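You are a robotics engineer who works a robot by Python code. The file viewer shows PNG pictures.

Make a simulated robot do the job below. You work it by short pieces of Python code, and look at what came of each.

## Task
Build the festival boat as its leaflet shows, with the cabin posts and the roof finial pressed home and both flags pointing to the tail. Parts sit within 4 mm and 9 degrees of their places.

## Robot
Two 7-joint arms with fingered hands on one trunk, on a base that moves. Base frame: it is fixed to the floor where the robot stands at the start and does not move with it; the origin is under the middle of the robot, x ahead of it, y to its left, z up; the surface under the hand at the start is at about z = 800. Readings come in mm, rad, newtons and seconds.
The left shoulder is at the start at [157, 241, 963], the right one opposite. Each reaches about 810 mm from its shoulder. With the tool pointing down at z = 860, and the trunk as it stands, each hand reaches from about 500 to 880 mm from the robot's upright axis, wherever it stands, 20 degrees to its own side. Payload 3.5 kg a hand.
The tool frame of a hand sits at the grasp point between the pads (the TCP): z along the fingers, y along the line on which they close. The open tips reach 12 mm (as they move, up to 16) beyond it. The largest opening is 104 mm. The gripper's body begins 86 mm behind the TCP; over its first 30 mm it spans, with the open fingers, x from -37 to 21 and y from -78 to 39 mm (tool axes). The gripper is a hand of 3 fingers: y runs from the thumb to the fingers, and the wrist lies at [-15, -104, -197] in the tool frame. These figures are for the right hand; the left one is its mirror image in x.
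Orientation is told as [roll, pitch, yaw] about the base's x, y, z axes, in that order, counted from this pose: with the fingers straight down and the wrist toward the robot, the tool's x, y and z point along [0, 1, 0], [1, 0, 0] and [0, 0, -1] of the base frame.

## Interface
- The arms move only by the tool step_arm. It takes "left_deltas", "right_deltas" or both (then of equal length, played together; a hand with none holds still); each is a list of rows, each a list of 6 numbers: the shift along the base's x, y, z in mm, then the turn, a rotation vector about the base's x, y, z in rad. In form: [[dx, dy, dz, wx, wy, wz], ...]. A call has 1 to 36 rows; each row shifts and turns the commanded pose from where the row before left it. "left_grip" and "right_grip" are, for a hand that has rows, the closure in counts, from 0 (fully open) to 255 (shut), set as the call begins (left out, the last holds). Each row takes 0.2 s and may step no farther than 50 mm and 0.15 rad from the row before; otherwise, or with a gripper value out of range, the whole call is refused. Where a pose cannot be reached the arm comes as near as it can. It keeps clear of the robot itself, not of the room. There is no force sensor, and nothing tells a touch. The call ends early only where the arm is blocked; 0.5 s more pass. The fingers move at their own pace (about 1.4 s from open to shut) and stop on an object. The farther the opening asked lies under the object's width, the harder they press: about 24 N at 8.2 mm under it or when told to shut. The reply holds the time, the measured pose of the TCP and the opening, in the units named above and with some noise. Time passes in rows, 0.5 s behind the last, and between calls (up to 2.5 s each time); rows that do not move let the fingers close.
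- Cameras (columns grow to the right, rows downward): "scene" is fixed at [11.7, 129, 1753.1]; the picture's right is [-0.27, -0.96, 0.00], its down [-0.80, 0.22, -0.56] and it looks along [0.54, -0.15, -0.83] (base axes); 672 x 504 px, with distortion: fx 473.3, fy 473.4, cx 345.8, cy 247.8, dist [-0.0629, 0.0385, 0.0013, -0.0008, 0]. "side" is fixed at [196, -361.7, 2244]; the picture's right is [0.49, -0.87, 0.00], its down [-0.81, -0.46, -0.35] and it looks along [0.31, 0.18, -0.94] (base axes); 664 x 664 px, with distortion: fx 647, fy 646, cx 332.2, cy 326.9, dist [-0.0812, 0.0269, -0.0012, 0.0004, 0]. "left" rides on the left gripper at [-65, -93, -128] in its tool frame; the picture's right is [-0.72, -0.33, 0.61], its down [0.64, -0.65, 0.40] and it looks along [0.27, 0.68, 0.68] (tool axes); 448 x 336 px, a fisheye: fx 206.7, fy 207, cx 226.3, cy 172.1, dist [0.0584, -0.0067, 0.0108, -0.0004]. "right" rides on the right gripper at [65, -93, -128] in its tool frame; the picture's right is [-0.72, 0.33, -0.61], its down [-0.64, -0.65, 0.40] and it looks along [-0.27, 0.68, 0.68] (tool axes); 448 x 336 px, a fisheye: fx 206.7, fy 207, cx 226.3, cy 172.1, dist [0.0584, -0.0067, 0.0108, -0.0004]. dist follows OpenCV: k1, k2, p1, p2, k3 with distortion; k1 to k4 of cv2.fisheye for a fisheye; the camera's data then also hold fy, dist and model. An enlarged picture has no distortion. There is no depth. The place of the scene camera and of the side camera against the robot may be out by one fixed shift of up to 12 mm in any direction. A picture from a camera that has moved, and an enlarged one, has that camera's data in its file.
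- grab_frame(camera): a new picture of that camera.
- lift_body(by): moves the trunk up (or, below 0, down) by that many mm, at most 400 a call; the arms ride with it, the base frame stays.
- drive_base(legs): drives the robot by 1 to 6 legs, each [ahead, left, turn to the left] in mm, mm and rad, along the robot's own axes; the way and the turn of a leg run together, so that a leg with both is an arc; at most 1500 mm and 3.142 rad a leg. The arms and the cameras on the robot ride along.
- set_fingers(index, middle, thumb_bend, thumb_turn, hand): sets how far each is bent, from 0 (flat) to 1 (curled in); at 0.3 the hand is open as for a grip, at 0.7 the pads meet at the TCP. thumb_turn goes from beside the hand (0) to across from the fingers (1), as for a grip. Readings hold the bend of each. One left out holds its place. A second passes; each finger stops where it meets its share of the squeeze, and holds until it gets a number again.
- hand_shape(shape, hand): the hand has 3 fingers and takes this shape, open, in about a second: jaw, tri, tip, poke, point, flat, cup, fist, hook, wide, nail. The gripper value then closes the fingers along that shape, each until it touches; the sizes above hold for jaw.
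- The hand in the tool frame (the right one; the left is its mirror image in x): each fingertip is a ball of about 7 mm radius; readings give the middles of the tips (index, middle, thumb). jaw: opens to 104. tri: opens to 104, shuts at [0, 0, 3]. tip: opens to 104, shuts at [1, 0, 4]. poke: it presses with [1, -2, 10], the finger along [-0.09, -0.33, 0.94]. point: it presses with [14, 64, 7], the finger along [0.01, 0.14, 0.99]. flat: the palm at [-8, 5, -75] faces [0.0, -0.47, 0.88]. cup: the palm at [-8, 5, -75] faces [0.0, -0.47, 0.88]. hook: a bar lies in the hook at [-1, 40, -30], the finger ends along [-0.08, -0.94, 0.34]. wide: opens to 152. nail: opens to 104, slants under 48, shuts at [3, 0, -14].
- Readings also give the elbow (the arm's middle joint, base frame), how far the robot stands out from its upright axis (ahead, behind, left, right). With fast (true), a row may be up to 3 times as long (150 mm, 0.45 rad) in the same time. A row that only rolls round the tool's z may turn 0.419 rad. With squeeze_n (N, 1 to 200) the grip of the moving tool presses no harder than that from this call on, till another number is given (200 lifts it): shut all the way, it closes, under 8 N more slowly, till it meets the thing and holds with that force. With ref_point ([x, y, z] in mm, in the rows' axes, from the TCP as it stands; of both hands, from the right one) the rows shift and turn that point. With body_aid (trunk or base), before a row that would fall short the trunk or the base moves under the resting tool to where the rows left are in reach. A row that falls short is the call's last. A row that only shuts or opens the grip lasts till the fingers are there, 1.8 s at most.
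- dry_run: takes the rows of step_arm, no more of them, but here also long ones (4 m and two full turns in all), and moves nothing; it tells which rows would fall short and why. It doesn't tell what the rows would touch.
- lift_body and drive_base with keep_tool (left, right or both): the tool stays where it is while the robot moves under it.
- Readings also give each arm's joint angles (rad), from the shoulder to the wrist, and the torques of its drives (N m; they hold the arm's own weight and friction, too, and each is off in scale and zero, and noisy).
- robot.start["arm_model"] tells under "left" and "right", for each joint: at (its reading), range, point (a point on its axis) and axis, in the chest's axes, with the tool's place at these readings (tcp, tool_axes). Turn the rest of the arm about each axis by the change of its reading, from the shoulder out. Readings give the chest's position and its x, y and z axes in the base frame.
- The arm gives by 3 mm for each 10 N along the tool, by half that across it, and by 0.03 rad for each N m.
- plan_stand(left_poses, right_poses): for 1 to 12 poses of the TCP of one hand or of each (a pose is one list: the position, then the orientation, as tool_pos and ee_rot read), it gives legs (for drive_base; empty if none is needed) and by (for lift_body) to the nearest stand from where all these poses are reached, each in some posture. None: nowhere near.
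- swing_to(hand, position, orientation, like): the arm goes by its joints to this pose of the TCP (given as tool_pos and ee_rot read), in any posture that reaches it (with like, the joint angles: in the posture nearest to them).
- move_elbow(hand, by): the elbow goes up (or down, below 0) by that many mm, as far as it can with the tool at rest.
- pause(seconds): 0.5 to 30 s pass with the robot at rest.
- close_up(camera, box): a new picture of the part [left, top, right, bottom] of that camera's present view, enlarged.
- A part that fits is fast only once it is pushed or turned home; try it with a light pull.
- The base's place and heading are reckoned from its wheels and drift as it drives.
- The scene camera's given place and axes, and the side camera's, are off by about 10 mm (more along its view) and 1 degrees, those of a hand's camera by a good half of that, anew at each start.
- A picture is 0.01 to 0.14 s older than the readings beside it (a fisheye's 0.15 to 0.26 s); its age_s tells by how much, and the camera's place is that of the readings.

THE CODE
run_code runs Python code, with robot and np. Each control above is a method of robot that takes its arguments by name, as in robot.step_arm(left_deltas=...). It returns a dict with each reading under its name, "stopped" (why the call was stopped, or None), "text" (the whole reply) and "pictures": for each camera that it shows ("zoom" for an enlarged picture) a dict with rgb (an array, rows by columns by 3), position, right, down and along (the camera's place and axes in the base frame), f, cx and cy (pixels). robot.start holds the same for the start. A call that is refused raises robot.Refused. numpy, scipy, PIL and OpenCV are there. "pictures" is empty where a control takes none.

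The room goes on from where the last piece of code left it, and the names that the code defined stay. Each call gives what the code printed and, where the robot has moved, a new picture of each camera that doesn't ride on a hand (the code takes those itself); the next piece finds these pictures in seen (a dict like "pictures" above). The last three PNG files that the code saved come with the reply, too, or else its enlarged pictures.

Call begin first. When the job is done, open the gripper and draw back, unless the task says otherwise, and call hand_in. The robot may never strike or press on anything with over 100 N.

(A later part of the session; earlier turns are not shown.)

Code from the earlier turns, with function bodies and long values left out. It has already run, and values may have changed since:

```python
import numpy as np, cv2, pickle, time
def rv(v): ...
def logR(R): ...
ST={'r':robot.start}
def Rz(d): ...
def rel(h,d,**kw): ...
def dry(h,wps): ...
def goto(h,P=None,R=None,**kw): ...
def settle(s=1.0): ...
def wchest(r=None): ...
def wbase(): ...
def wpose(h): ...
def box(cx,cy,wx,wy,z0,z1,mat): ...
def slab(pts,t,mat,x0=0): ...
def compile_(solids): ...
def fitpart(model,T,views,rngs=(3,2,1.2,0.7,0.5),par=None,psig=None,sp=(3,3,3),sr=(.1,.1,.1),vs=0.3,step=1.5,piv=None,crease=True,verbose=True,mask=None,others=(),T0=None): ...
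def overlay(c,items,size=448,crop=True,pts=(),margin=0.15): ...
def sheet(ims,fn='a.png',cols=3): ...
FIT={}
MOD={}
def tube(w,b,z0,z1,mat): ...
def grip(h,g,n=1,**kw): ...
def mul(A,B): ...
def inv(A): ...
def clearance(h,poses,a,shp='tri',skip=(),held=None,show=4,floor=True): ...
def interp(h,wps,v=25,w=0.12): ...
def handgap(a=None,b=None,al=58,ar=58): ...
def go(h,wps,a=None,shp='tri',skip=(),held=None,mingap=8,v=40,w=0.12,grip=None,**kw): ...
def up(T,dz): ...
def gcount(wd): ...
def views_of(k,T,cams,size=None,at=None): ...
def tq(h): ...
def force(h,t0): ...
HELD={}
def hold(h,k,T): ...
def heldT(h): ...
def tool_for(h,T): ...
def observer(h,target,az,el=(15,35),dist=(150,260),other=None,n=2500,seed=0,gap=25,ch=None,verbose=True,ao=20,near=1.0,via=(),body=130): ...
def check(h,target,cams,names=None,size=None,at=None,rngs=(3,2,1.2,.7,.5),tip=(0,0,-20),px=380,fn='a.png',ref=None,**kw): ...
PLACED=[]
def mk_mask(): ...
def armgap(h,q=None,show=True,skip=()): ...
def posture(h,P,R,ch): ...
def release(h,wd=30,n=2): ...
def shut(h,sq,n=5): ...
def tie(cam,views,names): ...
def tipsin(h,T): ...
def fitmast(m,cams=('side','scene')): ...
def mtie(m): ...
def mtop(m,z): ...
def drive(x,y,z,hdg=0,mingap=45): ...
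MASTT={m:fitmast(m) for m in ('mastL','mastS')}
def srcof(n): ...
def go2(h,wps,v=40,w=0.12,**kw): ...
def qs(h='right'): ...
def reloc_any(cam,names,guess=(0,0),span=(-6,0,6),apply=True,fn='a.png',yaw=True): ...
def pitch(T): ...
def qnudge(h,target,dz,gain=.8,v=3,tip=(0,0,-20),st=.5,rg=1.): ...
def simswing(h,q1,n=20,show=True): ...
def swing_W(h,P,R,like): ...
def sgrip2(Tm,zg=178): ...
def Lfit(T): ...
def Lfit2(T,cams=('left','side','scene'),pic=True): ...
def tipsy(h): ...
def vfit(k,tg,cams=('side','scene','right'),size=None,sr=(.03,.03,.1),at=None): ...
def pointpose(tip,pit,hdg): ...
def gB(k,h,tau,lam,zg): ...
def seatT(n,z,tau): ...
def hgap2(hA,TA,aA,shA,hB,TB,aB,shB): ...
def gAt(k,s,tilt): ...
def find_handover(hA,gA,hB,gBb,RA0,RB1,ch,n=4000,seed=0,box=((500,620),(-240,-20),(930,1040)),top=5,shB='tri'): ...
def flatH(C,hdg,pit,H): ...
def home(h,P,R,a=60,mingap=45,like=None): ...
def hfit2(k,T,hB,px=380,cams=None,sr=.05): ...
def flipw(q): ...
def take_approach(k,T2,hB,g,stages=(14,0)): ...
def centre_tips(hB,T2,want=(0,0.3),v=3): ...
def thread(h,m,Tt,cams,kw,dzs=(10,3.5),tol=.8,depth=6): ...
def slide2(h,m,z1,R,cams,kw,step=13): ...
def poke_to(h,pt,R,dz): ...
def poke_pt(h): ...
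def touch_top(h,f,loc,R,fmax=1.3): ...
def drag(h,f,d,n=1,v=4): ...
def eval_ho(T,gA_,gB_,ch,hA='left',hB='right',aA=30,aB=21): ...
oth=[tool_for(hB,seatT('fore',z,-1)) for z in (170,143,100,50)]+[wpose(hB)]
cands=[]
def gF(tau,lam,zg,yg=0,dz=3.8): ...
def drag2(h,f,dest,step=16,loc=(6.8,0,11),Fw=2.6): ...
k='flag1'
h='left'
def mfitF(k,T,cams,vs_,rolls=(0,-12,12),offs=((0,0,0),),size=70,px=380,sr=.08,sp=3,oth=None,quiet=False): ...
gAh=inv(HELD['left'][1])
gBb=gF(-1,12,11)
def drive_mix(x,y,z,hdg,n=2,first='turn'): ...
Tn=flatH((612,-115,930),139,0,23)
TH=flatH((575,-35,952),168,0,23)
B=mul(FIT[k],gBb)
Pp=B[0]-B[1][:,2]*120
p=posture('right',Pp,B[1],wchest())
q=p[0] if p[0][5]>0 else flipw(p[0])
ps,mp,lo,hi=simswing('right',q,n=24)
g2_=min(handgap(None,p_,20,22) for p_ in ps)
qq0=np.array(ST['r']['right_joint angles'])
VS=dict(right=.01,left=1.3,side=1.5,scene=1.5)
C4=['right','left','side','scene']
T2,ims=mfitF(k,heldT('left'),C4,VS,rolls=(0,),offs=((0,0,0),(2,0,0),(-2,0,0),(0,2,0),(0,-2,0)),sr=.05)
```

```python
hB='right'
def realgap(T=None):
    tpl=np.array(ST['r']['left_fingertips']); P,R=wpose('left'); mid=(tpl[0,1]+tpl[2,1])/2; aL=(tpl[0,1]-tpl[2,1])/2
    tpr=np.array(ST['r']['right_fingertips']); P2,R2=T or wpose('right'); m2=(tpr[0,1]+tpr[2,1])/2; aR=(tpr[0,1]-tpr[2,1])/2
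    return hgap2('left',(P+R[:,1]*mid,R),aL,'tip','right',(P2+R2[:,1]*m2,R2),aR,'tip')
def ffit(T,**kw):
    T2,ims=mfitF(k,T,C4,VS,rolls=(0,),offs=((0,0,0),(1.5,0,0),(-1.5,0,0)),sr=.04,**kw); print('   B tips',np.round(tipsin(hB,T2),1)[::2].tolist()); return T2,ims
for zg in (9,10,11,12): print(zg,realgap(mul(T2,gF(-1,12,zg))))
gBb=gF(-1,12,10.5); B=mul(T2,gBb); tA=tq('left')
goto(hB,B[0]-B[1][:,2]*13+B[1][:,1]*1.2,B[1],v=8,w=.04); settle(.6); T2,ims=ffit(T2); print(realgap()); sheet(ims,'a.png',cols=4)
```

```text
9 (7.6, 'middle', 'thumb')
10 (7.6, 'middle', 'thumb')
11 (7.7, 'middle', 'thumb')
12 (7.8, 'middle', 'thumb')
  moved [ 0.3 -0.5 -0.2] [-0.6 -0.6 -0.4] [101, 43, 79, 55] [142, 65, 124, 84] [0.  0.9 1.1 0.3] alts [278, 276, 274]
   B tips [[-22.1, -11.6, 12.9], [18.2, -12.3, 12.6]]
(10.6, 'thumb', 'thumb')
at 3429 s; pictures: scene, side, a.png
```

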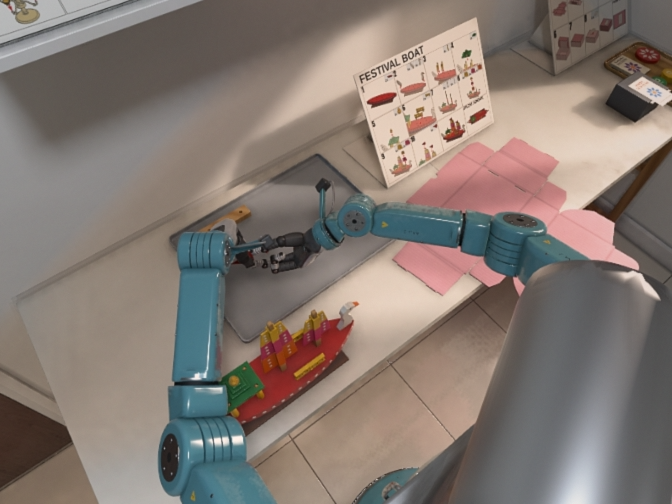

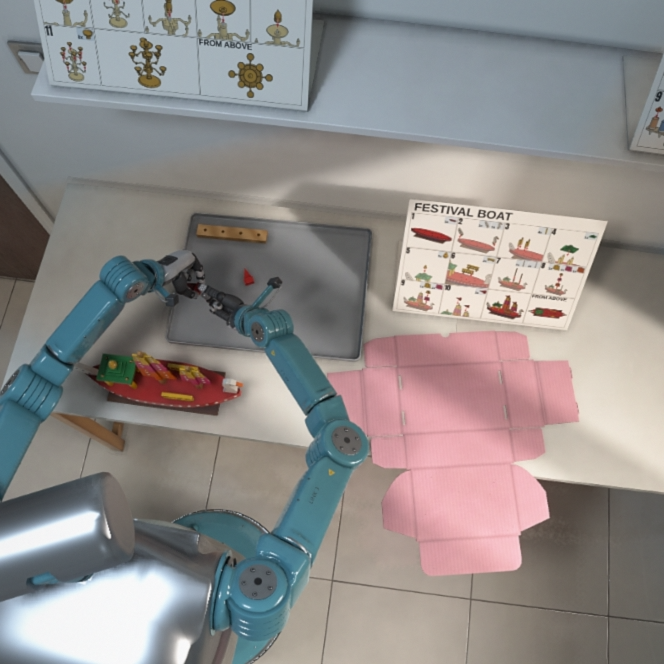

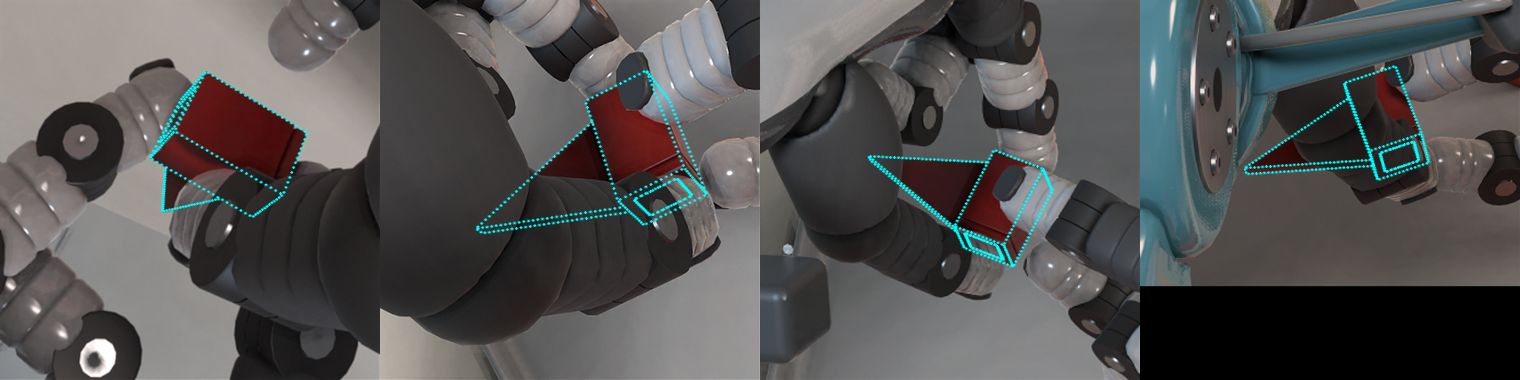

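```python
def tips_to(T2,want,v=3,gain=.9,tol=.6):
    tp=np.array(tipsin(hB,T2)); mid=(tp[0]+tp[2])/2; d=np.array(want,float)-mid
    if np.linalg.norm(d)>tol: rel(hB,T2[1]@d*gain,v=v); settle(.5)
tips_to(T2,(0,-.3,11.3),v=4); T2,ims=ffit(T2); print(realgap(),force('left',tA),ST['r']['left_gripper_width'])
tips_to(T2,(0,-.3,11.3)); grip(hB,gcount(19),n=3); settle(.5); T2,ims=ffit(T2); print(realgap(),force('left',tA)); sheet(ims,'a.png',cols=4)
```

```text
moved [-0.7  1.3  0.3] [-0.4 -0.5 -0.2] [92, 17, 39, 56] [148, 31, 75, 72] [0.  0.9 0.6 1.2] alts [204, 202, 202]
   B tips [[-19.8, -0.5, 11.0], [20.5, -1.3, 10.4]]
(7.9, 'middle', 'thumb') [-0.06  0.1   0.08] 14.9
  moved [ 0.4 -0.5  0.1] [-0.5 -0.6  0.6] [75, 20, 41, 58] [135, 33, 79, 69] [0.  1.5 0.2 0.6] alts [194, 191, 191]
   B tips [[-15.6, 0.2, 12.2], [18.2, -1.5, 9.8]]
(6.9, 'index', 'index') [0.02 0.1  0.  ]
at 3433 s; pictures: scene, side, a.png
```

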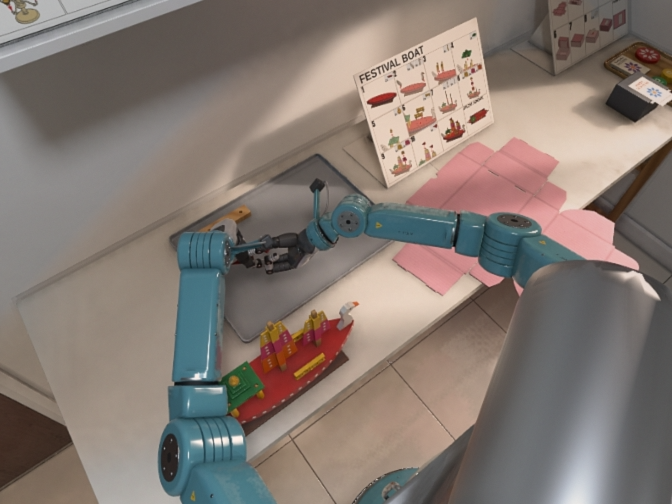

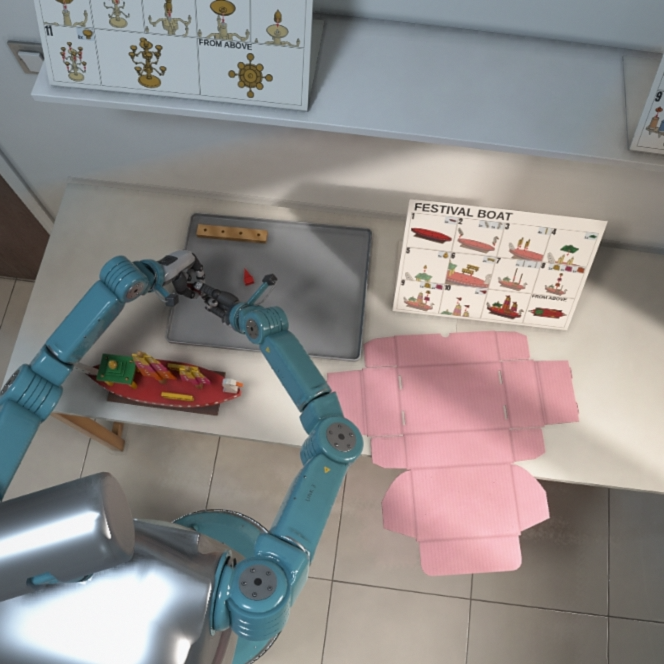

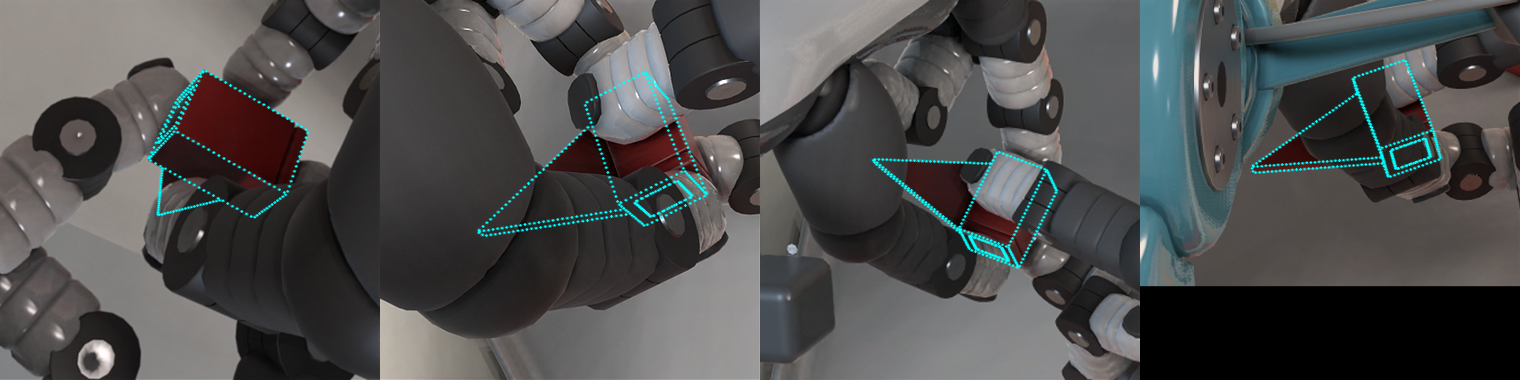

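```python
tips_to(T2,(0,.2,11.3)); tB=tq(hB); shut(hB,4); print(ST['r']['right_gripper_width'],ST['r']['right_fingertips'],force(hB,tB),force('left',tA),ST['r']['left_gripper_width'])
T2,ims=ffit(T2); sheet(ims,'a.png',cols=4)
```

```text
11.0 [[0.7, 11.6, 4.4], [-8.7, -3.2, -54.5], [0.5, -14.2, 2.8]] [-0.04  0.17 -0.06] [ 0.45  0.8  -0.07] 15.8
  moved [0.1 0.1 0.2] [-0.6  0.1  0. ] [59, 12, 36, 54] [111, 27, 80, 67] [0.  1.3 0.2 0.5] alts [161, 161, 159]
   B tips [[-12.5, 0.4, 10.4], [13.2, -1.8, 10.0]]
at 3436 s; pictures: scene, side, a.png
```

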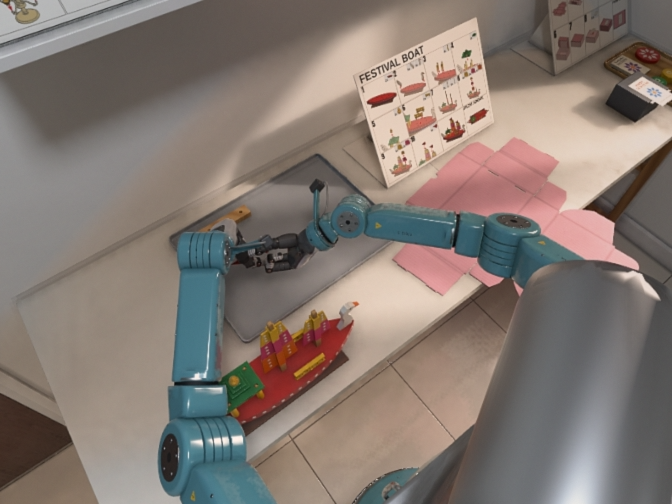

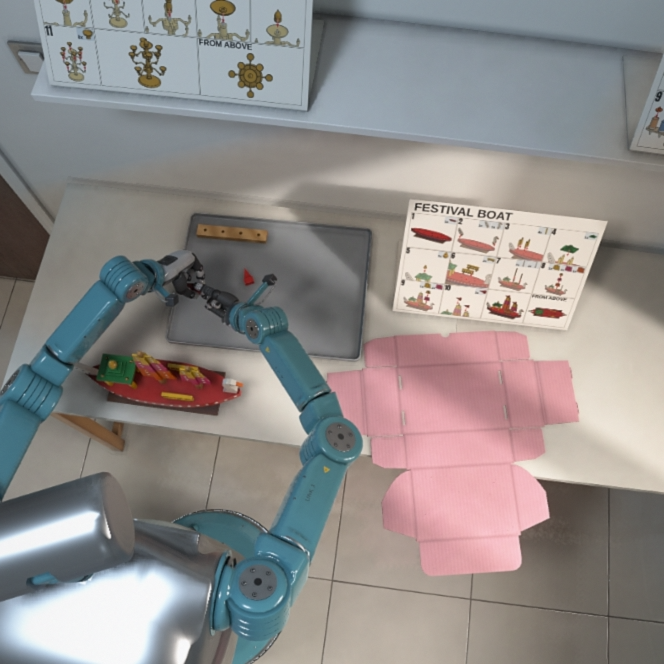

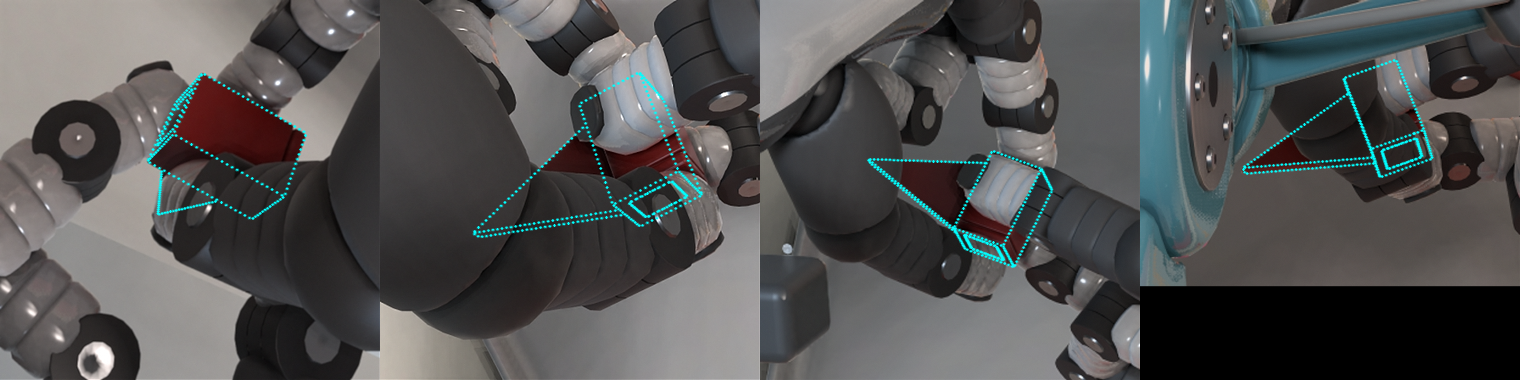

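```python
grip(hB,255,n=3,squeeze_n=6); settle(.6); print(ST['r']['right_gripper_width'],ST['r']['right_fingertips'])
release('left',38,n=6); settle(.6); print(ST['r']['right_gripper_width']); T2,ims=ffit(T2); hold(hB,k,T2); FIT[k]=T2
P,R=wpose('left'); goto('left',P-R[:,2]*20,R,v=6); goto('left',P-R[:,2]*55,R,v=15); settle(.6); armgap('left')
T2,ims=ffit(heldT(hB)); hold(hB,k,T2); FIT[k]=T2; sheet(ims,'a.png',cols=4); print(ST['r']['right_gripper_width'],ST['r']['right_fingertips'])
```

```text
10.5 [[0.7, 11.6, 4.4], [-8.4, -2.0, -58.5], [0.5, -14.2, 2.8]]
10.5
  moved [ 0.4  0.1 -0.7] [1.8 2.1 0.8] [81, 95, 112, 59] [171, 195, 306, 79] [0.  0.5 0.1 0.3] alts [347, 340, 338]
   B tips [[-12.4, 0.2, 10.1], [13.4, -1.4, 10.8]]
 arm left mastL 99, y2 102, pink2 130
  moved [ 0.1 -0.  -0.1] [0.7 0.6 0.1] [87, 99, 144, 197] [175, 228, 268, 315] [0.  0.7 0.4 0.3] alts [527, 524, 471]
   B tips [[-12.3, 0.1, 10.0], [13.5, -1.2, 11.1]]
10.5 [[0.7, 11.6, 4.4], [-8.4, -2.0, -58.5], [0.5, -14.2, 2.8]]
at 3443 s; pictures: scene, side, a.png
```

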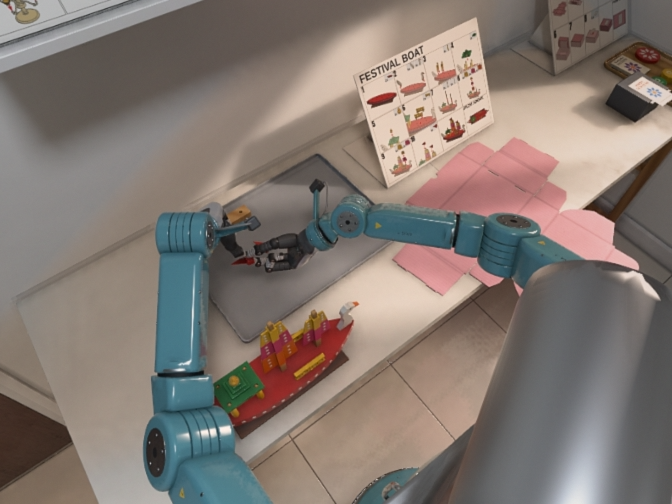

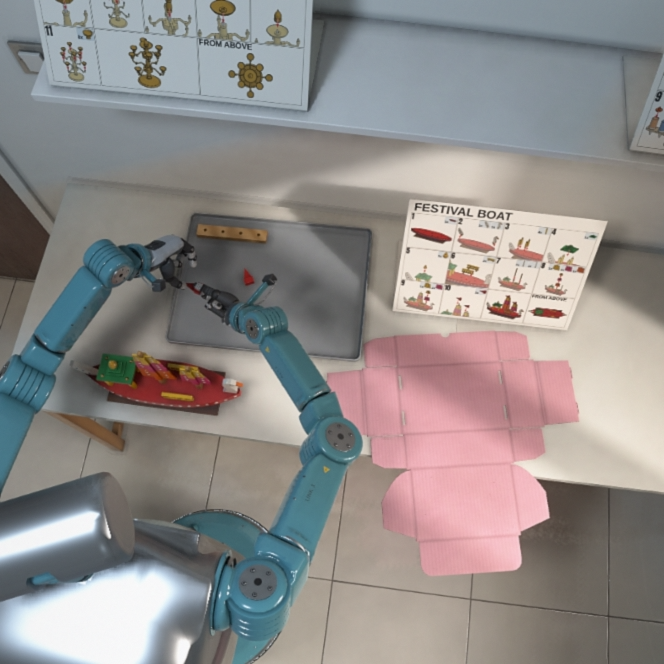

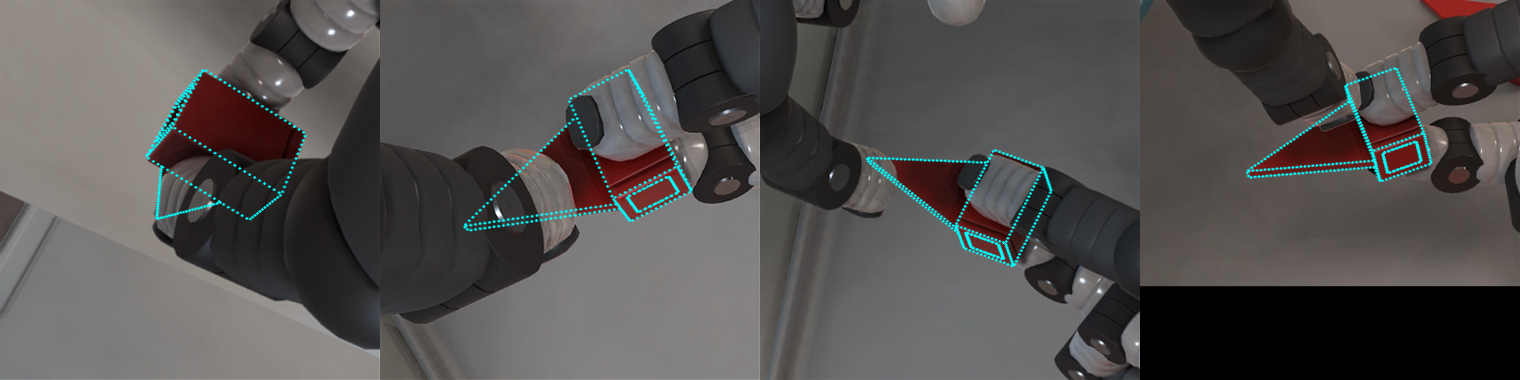

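```python
m='mastL'; Rs=seatT('main',185,1)[1]
P,R=wpose(hB); Tu=(np.array([500,-100,1010.]),Rs); wp=[(P-R[:,2]*50,R),tool_for(hB,Tu)]; print(dry(hB,wp)[:120])
go(hB,wp,a=13,shp='tip',held=HELD[hB],mingap=20,v=22,w=.07); settle(.6); qs(hB); armgap(hB)
T2,ims=ffit(heldT(hB)); hold(hB,k,T2); FIT[k]=T2; sheet(ims,'a.png',cols=4)
MASTT[m]=fitmast(m); topL=mtop(m,202.6)[0]; print(topL)
oth=[tool_for(hB,seatT('main',z,1)) for z in (235,203,185)]+[wpose(hB),tool_for(hB,(np.array([450,-50,1090.]),Rs))]
cands=[]
for az,el,ds in (((20,75),(-10,25),(140,260)),((110,170),(-10,25),(140,260))):
  for seed in (0,1):
    ob_=observer('left',topL,az,el=el,dist=ds,other=oth,n=4000,gap=40,seed=seed,near=.5)
    if ob_:
        p=posture('left',*ob_,wchest()); print(len(cands),p[0].round(2),end=' '); armgap('left',p[0]); clearance('left',interp('left',[ob_]),28,'tip',show=2); cands.append(ob_)
```

```text
right hand would fall short: row 3 (row 3: the arm is stretched; short by 33.0 mm and 0.576 rad; the last pose is in rea
right hand would fall short: row 3 (row 3: the arm is stretched; short by 31.0 mm and 0.541 rad; the last pose is in reach with the trunk moved by -250.0 mm; with body_aid the robot looks for a place from which the rows are in reach)
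right fingertips at the last pose, as now bent (base frame): [[474.0, 139.0, 1020.0], [513.0, 94.0, 1043.0], [496.0, 150.0, 1022.0]]
Traceback (most recent call last):
  File "code514", line 3, in <module>
    go(hB,wp,a=13,shp='tip',held=HELD[hB],mingap=20,v=22,w=.07); settle(.6); qs(hB); armgap(hB)
    ~~^^^^^^^^^^^^^^^^^^^^^^^^^^^^^^^^^^^^^^^^^^^^^^^^^^^^^^^^^
RuntimeError: not in reach
at 3443 s; pictures: scene, side
```

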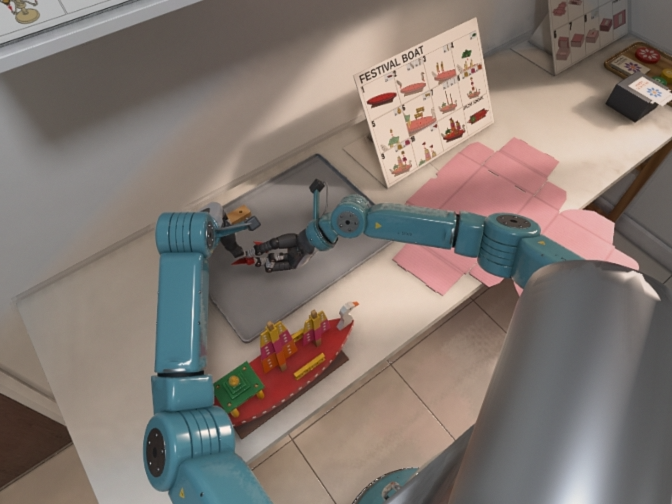

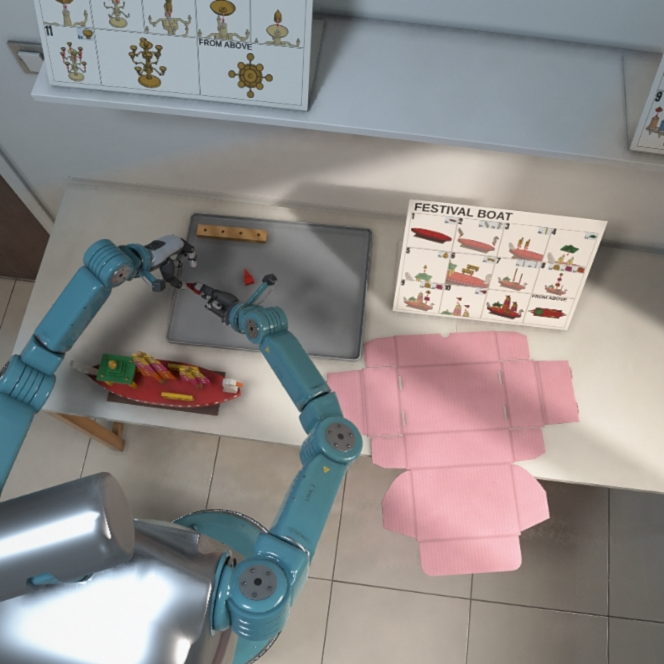

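```python
P,R=wpose(hB); Tu=(np.array([520,-110,1015.]),Rz(-35)@Rs); wp=[(P-R[:,2]*50,R),tool_for(hB,Tu)]
wp2=[tool_for(hB,(np.array([450,-50,1085.]),Rz(-15)@Rs)),tool_for(hB,seatT('main',230,1)),tool_for(hB,seatT('main',185,1))]; print(dry(hB,wp+wp2)[:120])
go(hB,wp,a=13,shp='tip',held=HELD[hB],mingap=20,v=22,w=.07); settle(.6); qs(hB); armgap(hB)
T2,ims=ffit(heldT(hB)); hold(hB,k,T2); FIT[k]=T2; sheet(ims,'a.png',cols=4)
MASTT[m]=fitmast(m); topL=mtop(m,202.6)[0]; print(topL)
oth=[tool_for(hB,seatT('main',z,1)) for z in (235,203,185)]+[wpose(hB),wp2[0]]
cands=[]
for az,el,ds in (((20,75),(-10,25),(140,260)),((110,170),(-10,25),(140,260))):
  for seed in (0,1):
    ob_=observer('left',topL,az,el=el,dist=ds,other=oth,n=4000,gap=40,seed=seed,near=.5)
    if ob_:
        p=posture('left',*ob_,wchest()); print(len(cands),p[0].round(2),end=' '); armgap('left',p[0]); clearance('left',interp('left',[ob_]),28,'tip',show=2); cands.append(ob_)
```

```text
every row is in reach
right fingertips at the last pose, as now bent (base frame): [[317.0, 195.0, 1045.0], [356.0, 151.
 gaps: swan 78.0 (palm2 @6), y1 91.7 (middle @10), mastS 94.5 (index @14)
 hands (np.float64(34.5), 'thumb', 'thumb')
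 q [ 1.15  0.48 -0.99  1.09 -0.77  1.2   0.23] elb [ 242. -414. 1094.] tcp [ 518.5 -112.7 1025.6] chest [ -25.  -77. 1222.] [-316.0, 438.0] [701.0, 240.0, 345.0, 434.0]
 arm right swan 221, rim 227, leaflet 235
  moved [-0.5 -0.5 -0.3] [-0.3  0.6 -3.2] [103, 222, 190, 204] [197, 377, 365, 352] [0.  0.6 0.7 1.1] alts [719, 716, 715]
   B tips [[-12.2, 0.0, 10.3], [12.7, -1.2, 10.8]]
  mastL foot [-0.07 -0.21  0.07] top [0.11 0.06 0.07] ang [-0.07  0.05  0.99] [80, 72] [108, 116]
[ 383.61   19.62 1052.74]
 observer [491.01  26.97 999.09] az,el [74.61 20.83] d 148 margin 0.66 rot 0.91
0 [ 1.    0.43 -0.56  1.11  1.81 -1.29 -0.49]  arm left tail 128, finial 141, roof 151
 gaps: flag1 57.8 (thumb @0), pink2 76.0 (thumb @8)
 observer [473.8   61.79 952.51] az,el [71.23 20.01] d 145 margin 0.63 rot 0.70
1 [ 1.07  0.53 -0.77  1.12  1.73 -1.32 -0.21]  arm left tail 141, finial 154, roof 163
 gaps: roof 51.0 (thumb @6), post0 54.9 (thumb @6)
 observer [453.64  82.53 994.19] az,el [118.05  18.18] d 144 margin 0.52 rot 0.60
2 [ 0.6   0.96 -0.66  1.95  1.21 -0.47  0.59]  arm left tail 142, finial 151, roof 159
 gaps: finial 45.5 (thumb @7), pink2 49.2 (thumb @7)
 observer [ 450.13   82.3  1000.55] az,el [122.27  20.73] d 143 margin 0.54 rot 0.52
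3 [ 0.73  0.95 -0.69  1.97  1.21 -0.68  0.34]  arm left finial 170, tail 177, y2 177
 gaps: finial 49.5 (thumb @7), pink2 53.7 (thumb @7)
at 3449 s; pictures: scene, side, a.png
```

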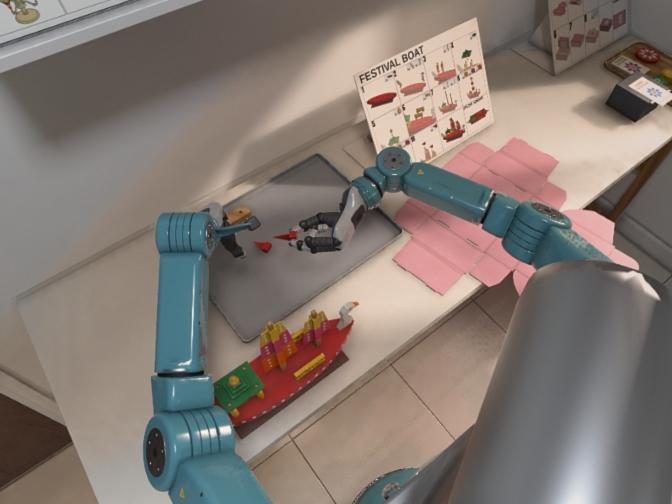

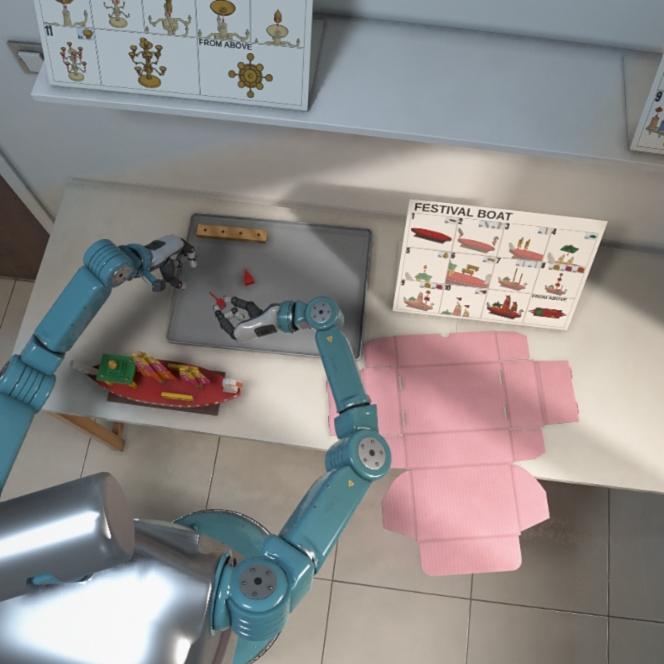

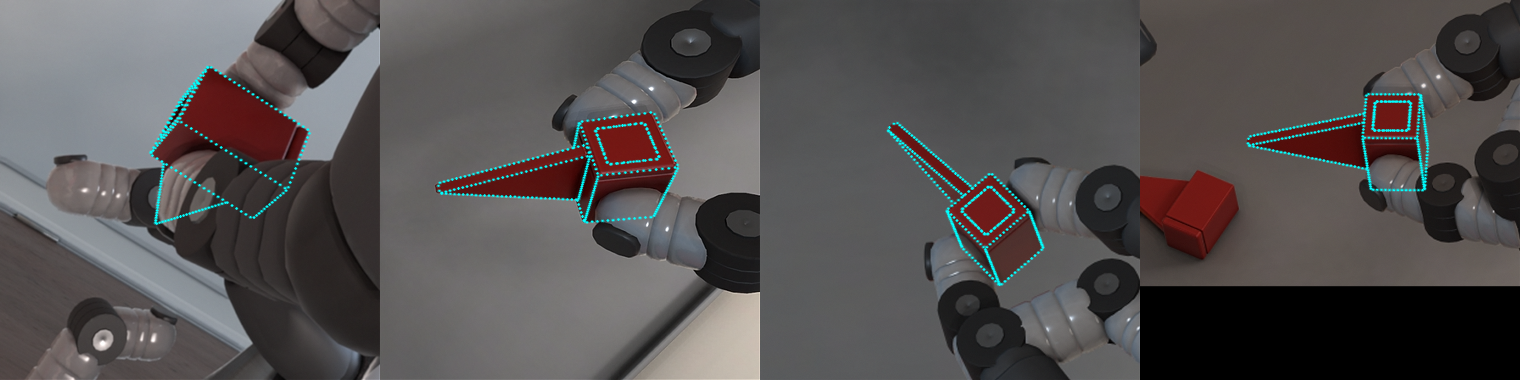

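```python
obL=(cands[0][0]+[5,15,0],cands[0][1]); go('left',[obL],shp='tip',mingap=35,v=25); settle(.6); qs('left'); armgap('left')
Tt=(topL,Rs)
go(hB,[tool_for(hB,(np.array([450,-50,1085.]),Rz(-15)@Rs)),tool_for(hB,up(Tt,26))],a=13,shp='tip',held=HELD[hB],mingap=15,v=22,w=.07); settle(.8); qs(hB); armgap(hB)
cams=['left','right','side','scene']; kw=dict(size=80,at=(0,8,0),tip=(0,0,0),px=380,rngs=(4,2.5,1.5,1,.7,.5),step=.8)
e,ang=check(hB,Tt,cams,mtie(m),**kw)
```

```text
gaps: flag1 57.8 (thumb @0), pink2 85.6 (thumb @8), y2 85.8 (thumb @8)
 q [ 0.96  0.33 -0.32  1.04  1.62 -1.46 -0.52] elb [ 226.  274. 1048.] tcp [496.4  44.  998.2] chest [ -26.  -77. 1222.] [-316.0, 438.0] [634.0, 240.0, 395.0, 434.0]
 arm left tail 121, finial 136, roof 141
 gaps: mastL 26.1 (part @9), y2 43.9 (part @9), pink2 83.9 (part @9)
 q [ 1.32  0.14 -1.09  1.01 -0.72  1.6   0.26] elb [ 283. -315. 1126.] tcp [ 382.2   17.1 1089.8] chest [ -25.  -77. 1222.] [-316.0, 438.0] [634.0, 240.0, 395.0, 335.0]
 arm right mastS 167, y1 172, swan 187
 tie left 146/365 [-0.4  -0.09 -0.79]
 tie right 75/286 [1.05 1.33 0.52]
 fit inl ['le 167/308', 'ri 86/166', 'si 158/355', 'sc 226/379'] sd [0.09 0.1  0.13] [0.18 0.24 0.13] shift [0.11 1.37 0.05 0.11]
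 in hand shifted [0.82 2.72 0.58] [ 0.96 -3.1   3.48] 
 TIP-target [-0.33  3.58 25.4 ] ang [ 0.69 -3.    3.4 ]
at 3455 s; pictures: scene, side, a.png
```

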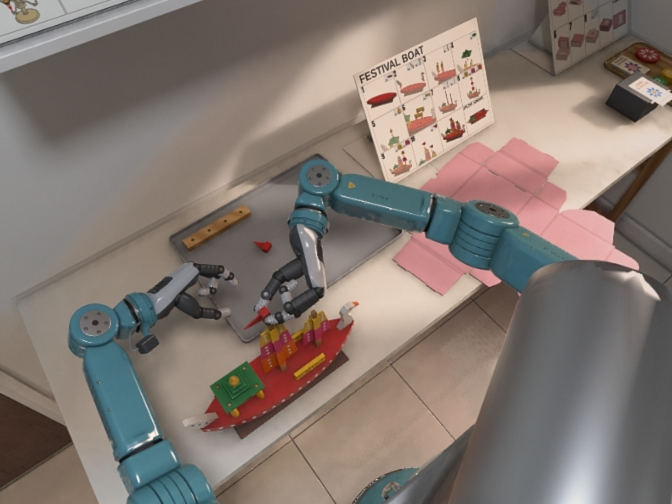

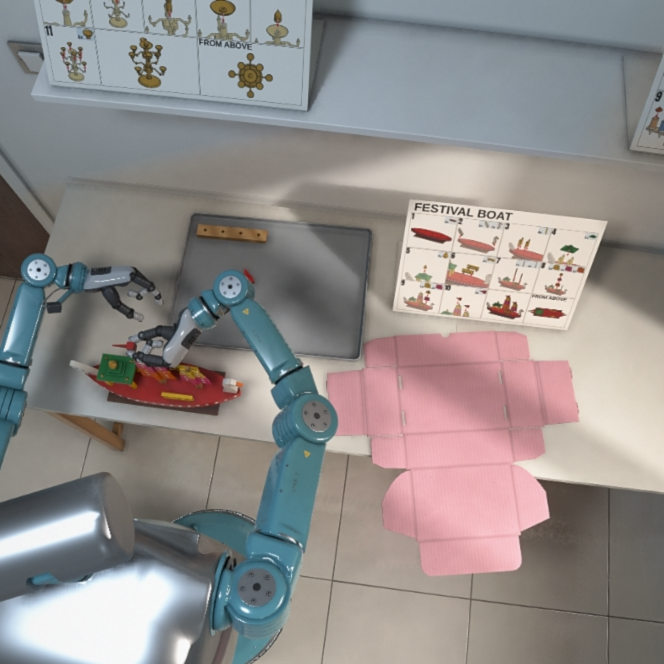

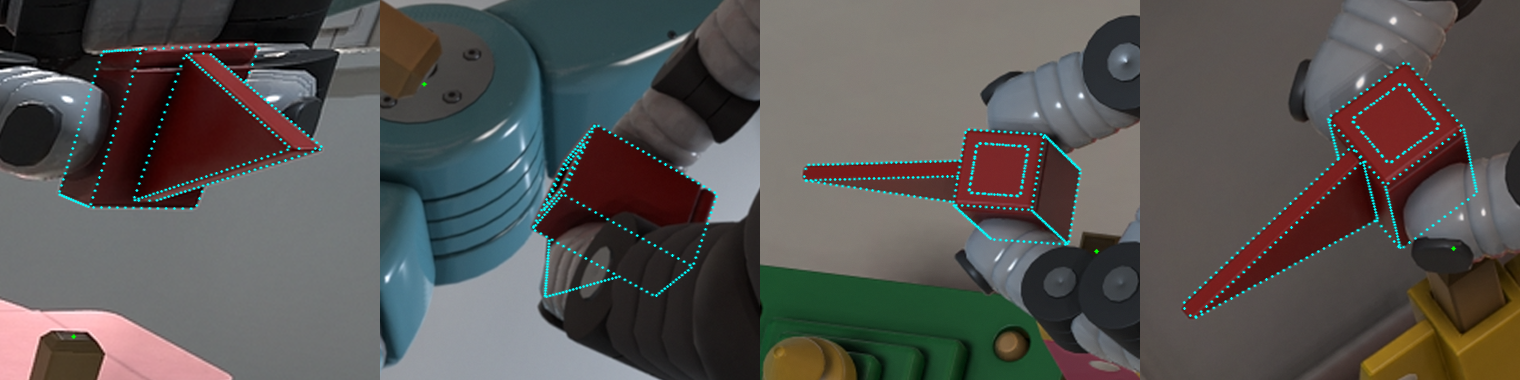

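```python
for dz in (11,4.5): qnudge(hB,Tt,dz,tip=(0,0,0)); settle(.5); e,ang=check(hB,Tt,cams,mtie(m),**kw)
```

```text
tie left 146/364 [-0.4  -0.09 -0.74]
 tie right 81/265 [ 0.92  0.98 -0.55]
 fit inl ['le 216/390', 'ri 85/199', 'si 201/361', 'sc 223/375'] sd [0.08 0.09 0.1 ] [0.14 0.21 0.11] shift [0.12 0.19 0.1  0.01]
 in hand shifted [-0.37 -0.88 -0.8 ] [-0.62  1.73 -3.64] 
 TIP-target [ 0.5  -0.4  13.04] ang [-0.36  1.55 -3.75]
 tie left 132/357 [-0.48 -0.47  0.65]
 tie right 72/266 [1.09 1.17 0.04]
 fit inl ['le 236/432', 'ri 89/193', 'si 197/364', 'sc 224/377'] sd [0.09 0.09 0.13] [0.14 0.21 0.12] shift [0.29 1.19 0.13 0.24]
 in hand shifted [-0.05 -0.52  1.53] [-0.42  0.24 -0.19] 
 TIP-target [-1.08 -0.88  7.07] ang [-0.63  0.26 -0.03]
at 3459 s; pictures: scene, side, a.png
```

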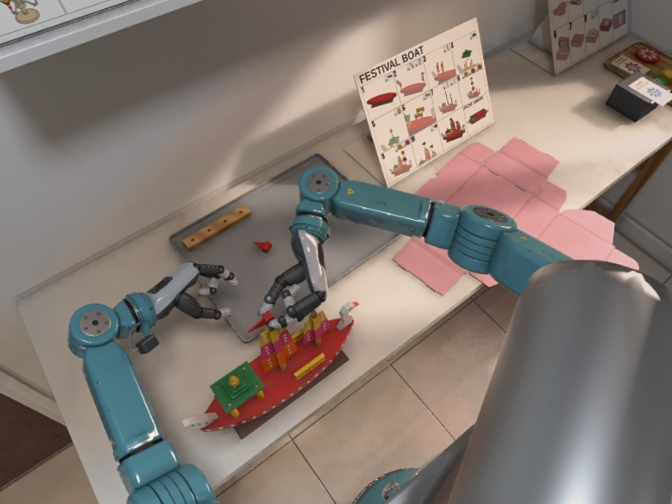

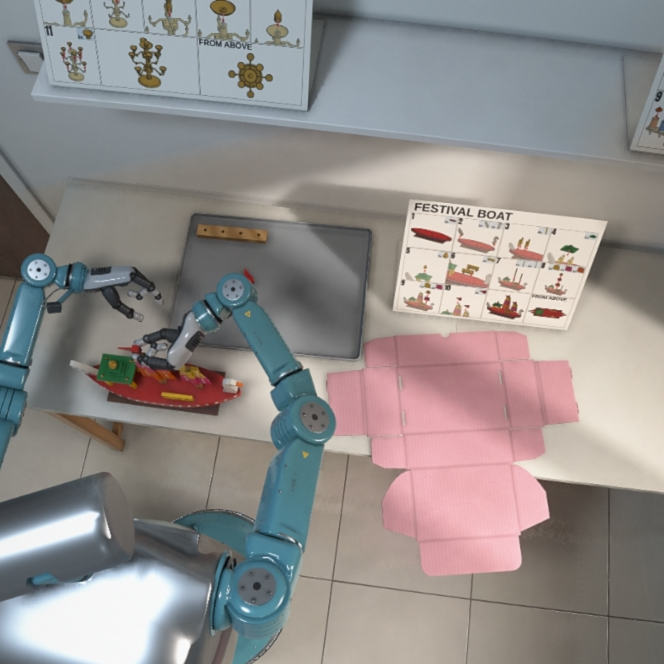

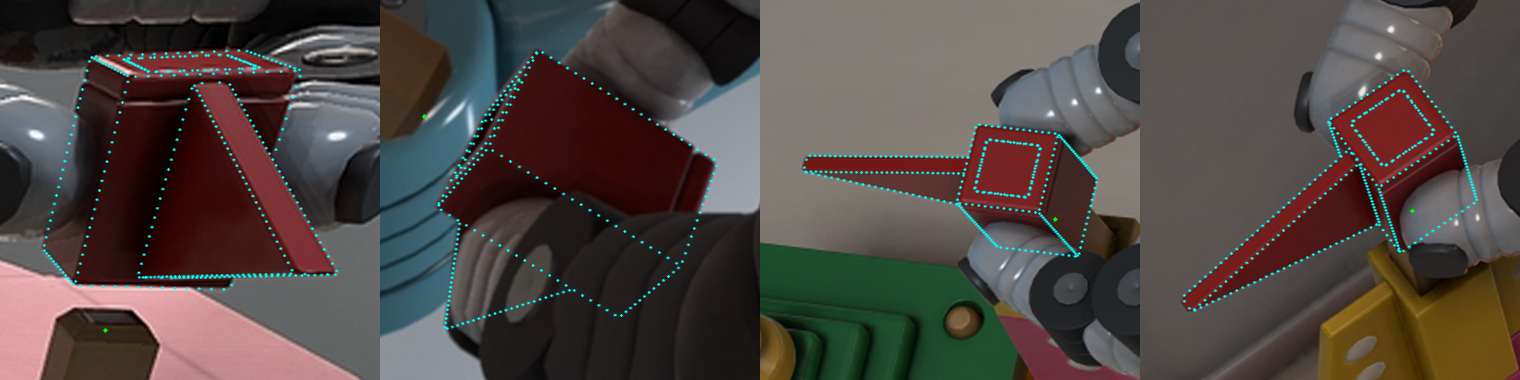

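```python
e=thread(hB,m,Tt,cams,kw,dzs=(3.5,),tol=.7,depth=5)
```

```text
t 3459.2 tip [-0.54 -0.54  5.01] ang [-0.4  0.2  0. ] tips x [-11.7   7.   12.2] ['le 207/431', 'ri 81/169', 'si 198/
  t 3459.7 tip [0.62 0.33 2.92] ang [-0.7  0.2 -0. ] tips x [-12.    6.8  11.9] ['le 197/389', 'ri 67/167', 'si 199/
  t 3460.4 tip [1.04 0.08 2.36] ang [ 0.   0.3 -0.1] tips x [-12.8   6.   13.1] ['le 241/433', 'ri 75/200', 'si 198/
  t 3460.9 tip [ 1.42 -0.08  3.82] ang [ 0.9 -4.1  3.3] tips x [-12.2   3.8  12.7] ['le 233/426', 'ri 76/160', 'si 137/
  t 3462.2 tip [-1.74 -0.07  3.76] ang [ 1.2 -0.3  0.2] tips x [-13.    3.9  12.8] ['le 181/430', 'ri 32/170', 'si 173/
  t 3462.9 tip [-0.18 -0.37  2.54] ang [-1.1  1.5 -1.3] tips x [-12.7   4.8  12.7] ['le 192/391', 'ri 48/164', 'si 209/
not centred
at 3463 s; pictures: scene, side, a.png
```

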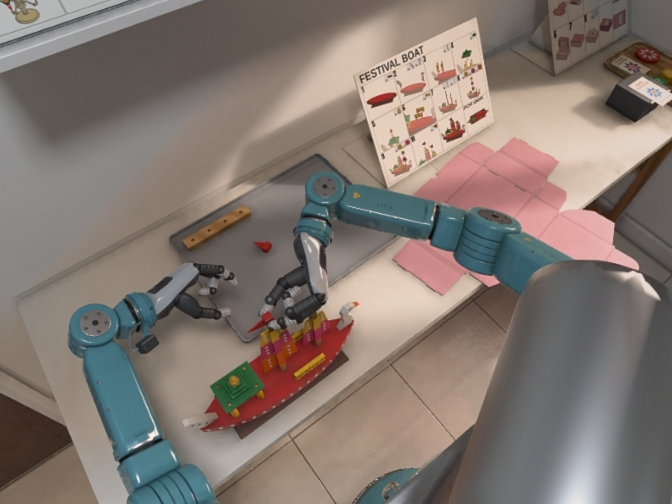

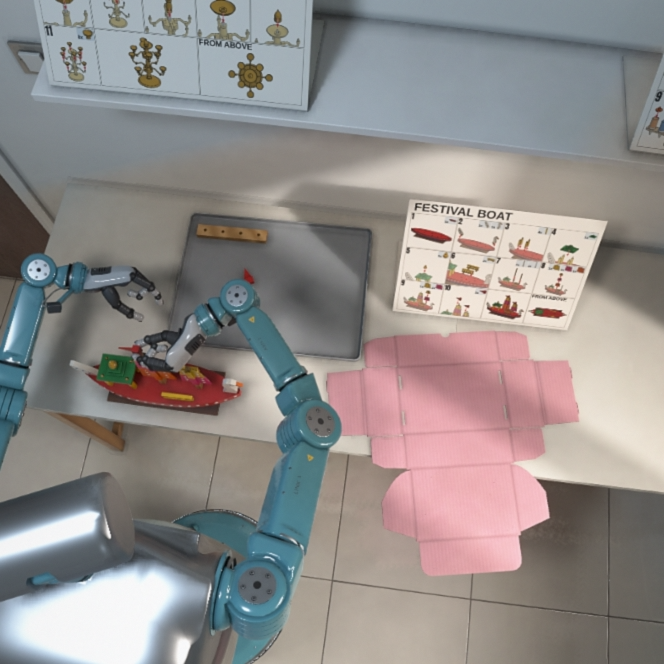

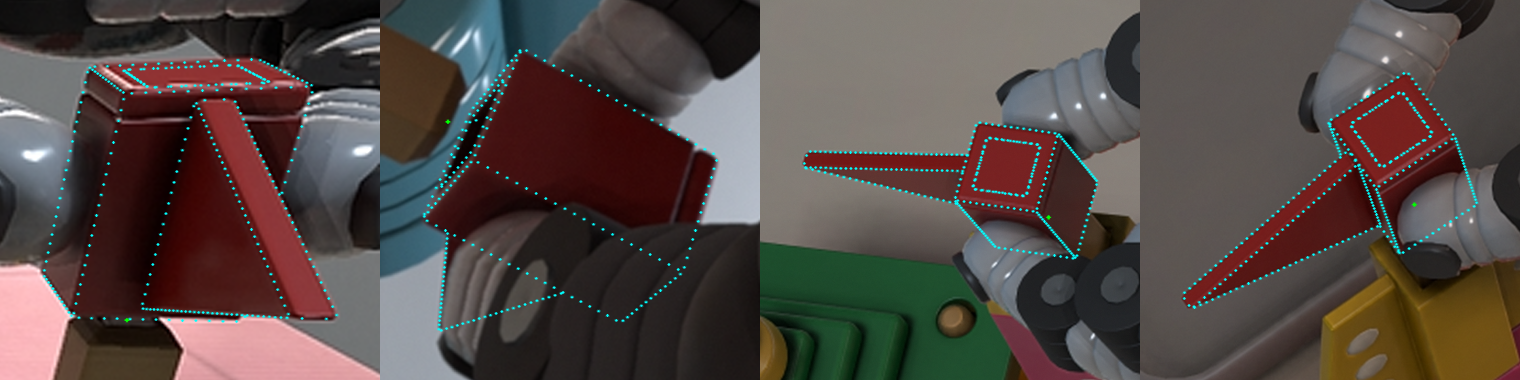

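```python
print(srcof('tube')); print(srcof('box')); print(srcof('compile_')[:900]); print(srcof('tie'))
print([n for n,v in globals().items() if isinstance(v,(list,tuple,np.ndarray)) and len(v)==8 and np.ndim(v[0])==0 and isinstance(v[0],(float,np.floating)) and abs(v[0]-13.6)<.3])
```

```text
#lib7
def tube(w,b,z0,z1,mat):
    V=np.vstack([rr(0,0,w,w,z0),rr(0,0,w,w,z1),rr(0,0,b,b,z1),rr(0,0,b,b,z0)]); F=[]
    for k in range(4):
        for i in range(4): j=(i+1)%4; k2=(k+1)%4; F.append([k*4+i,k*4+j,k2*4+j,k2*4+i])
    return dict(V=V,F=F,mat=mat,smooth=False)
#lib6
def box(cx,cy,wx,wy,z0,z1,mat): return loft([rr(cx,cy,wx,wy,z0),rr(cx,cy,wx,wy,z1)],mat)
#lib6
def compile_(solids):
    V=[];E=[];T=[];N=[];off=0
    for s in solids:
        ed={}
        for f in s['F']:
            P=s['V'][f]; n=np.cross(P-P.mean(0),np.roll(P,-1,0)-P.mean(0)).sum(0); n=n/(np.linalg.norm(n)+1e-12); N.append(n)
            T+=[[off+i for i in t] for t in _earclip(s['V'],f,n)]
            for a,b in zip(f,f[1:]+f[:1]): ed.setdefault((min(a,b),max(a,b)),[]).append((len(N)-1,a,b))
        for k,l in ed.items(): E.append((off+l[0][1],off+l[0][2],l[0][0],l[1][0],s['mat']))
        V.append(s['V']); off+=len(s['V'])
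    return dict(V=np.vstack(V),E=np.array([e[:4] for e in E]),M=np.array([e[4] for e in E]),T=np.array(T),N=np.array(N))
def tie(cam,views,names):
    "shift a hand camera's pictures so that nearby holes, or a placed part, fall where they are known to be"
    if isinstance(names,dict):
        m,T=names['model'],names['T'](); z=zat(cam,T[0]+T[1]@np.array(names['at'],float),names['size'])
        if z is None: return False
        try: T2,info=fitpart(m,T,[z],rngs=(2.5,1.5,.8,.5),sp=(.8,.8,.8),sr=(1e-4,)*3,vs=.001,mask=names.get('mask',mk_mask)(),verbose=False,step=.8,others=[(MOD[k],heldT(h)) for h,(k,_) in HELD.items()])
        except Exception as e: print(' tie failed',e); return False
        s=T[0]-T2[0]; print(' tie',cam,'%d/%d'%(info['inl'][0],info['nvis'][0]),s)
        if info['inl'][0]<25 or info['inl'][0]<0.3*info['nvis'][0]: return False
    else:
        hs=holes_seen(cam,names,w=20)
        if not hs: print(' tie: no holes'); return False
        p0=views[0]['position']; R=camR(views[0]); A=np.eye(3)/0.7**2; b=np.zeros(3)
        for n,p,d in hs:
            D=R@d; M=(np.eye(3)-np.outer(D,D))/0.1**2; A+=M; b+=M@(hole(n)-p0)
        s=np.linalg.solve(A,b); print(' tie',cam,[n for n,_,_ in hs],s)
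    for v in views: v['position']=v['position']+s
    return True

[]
at 3463 s; pictures: none, as the robot has not moved
```

```python
V=MOD['flag1']['V']; print(V[16:24,2].min(),V[-6:].round(2).tolist()); MODflag_old=MOD['flag1']
pv=V[-6:]; t_=np.ptp(pv[:,0]); z0_,z1_=pv[pv[:,1]<8,2].min(),pv[pv[:,1]<8,2].max(); yt_,zt_=pv[pv[:,1].argmax(),1:]
def flagmodel2(p):
    w,h,H,t,z0,z1,yt,zt=p
    return [tube(w,8.9,0,h-.15,'red'),box(0,0,w,w,h+.15,H,'red'),slab([(w/2,z0),(yt,zt),(w/2,z1)],t,'red')]
pf=[13.64,19.6,22.57,t_,z0_,z1_,yt_,zt_]; print(np.round(pf,2))
Mn=compile_(flagmodel2(pf)); vs=views_of(k,heldT(hB),cams,60,(0,10,8))
for v in vs:
    if v['cam'] in ('left','right'): tie(v['cam'],[v],mtie(m))
oth_=[(MOD[o],FIT[o]) for o in PLACED]; res=[]
for M_,nm in ((MODflag_old,'old'),(Mn,'new')):
  for w in ((0,0,0),(0,3,-3),(0,-3,3),(2,0,0),(-2,0,0)):
    T0=heldT(hB); c=T0[0]+T0[1]@[0,0,11]; Q=rv(np.radians(w)); T0=(c+Q@(T0[0]-c),Q@T0[1])
    T2,i=fitpart(M_,T0,vs,rngs=(2,1.2,.8,.5,.4),mask=mk_mask(),vs=[.3,.7,.12,.12],others=oth_,verbose=False,step=.7)
    print(nm,w,(T2[0]-Tt[0]).round(2),np.degrees(logR(T2[1]@Rs.T)).round(1),i['inl'],i['nvis'],sum(i['inl'])); res.append((sum(i['inl']),nm,T2,i))
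n_,nm,T2,i=max([r for r in res if r[1]=='new'],key=lambda r:r[0]); sheet([overlay(v,[(Mn,(T2[0]+s,T2[1]))],380) for v,s in zip(vs,i['sh'])],'a.png',cols=4)
```

```text
20.0 [[-1.4, 6.82, 1.13], [-1.4, 37.31, 11.62], [-1.4, 6.82, 21.7], [1.4, 6.82, 1.13], [1.4, 37.31, 11.62], [1.4, 6.82, 21.7]]
[13.64 19.6  22.57  2.8   1.13 21.7  37.31 11.62]
 tie left 129/357 [-0.51 -0.6   1.05]
 tie right 93/254 [0.97 0.93 0.58]
old (0, 0, 0) [-0.35 -0.09  3.06] [ 0.3  1.2 -0.7] [181, 91, 213, 239] [485, 177, 408, 423] 724
old (0, 3, -3) [-0.15 -0.22  2.07] [-0.4  1.6 -1.1] [106, 85, 236, 234] [438, 181, 406, 421] 661
old (0, -3, 3) [-0.37 -0.12  3.08] [ 0.2  1.3 -0.7] [178, 88, 213, 240] [485, 177, 408, 423] 719
old (2, 0, 0) [-0.36 -0.11  3.07] [ 0.2  1.3 -0.7] [182, 90, 211, 240] [485, 177, 408, 423] 723
old (-2, 0, 0) [-0.3   0.01  2.94] [ 0.5  1.2 -0.5] [179, 88, 212, 243] [485, 176, 407, 423] 722
new (0, 0, 0) [-0.62 -0.6   3.53] [-1.2  1.7 -1.3] [240, 86, 304, 308] [405, 198, 387, 390] 938
new (0, 3, -3) [-0.2  -0.33  2.17] [-0.8  1.7 -1.2] [80, 104, 287, 303] [407, 197, 384, 389] 774
new (0, -3, 3) [-0.62 -0.6   3.53] [-1.2  1.7 -1.3] [240, 86, 304, 308] [405, 198, 387, 390] 938
new (2, 0, 0) [-0.62 -0.6   3.53] [-1.2  1.7 -1.3] [241, 87, 305, 308] [405, 198, 388, 390] 941
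new (-2, 0, 0) [-0.62 -0.6   3.53] [-1.2  1.7 -1.3] [241, 87, 304, 308] [405, 198, 387, 390] 940
at 3463 s; pictures: a.png
```

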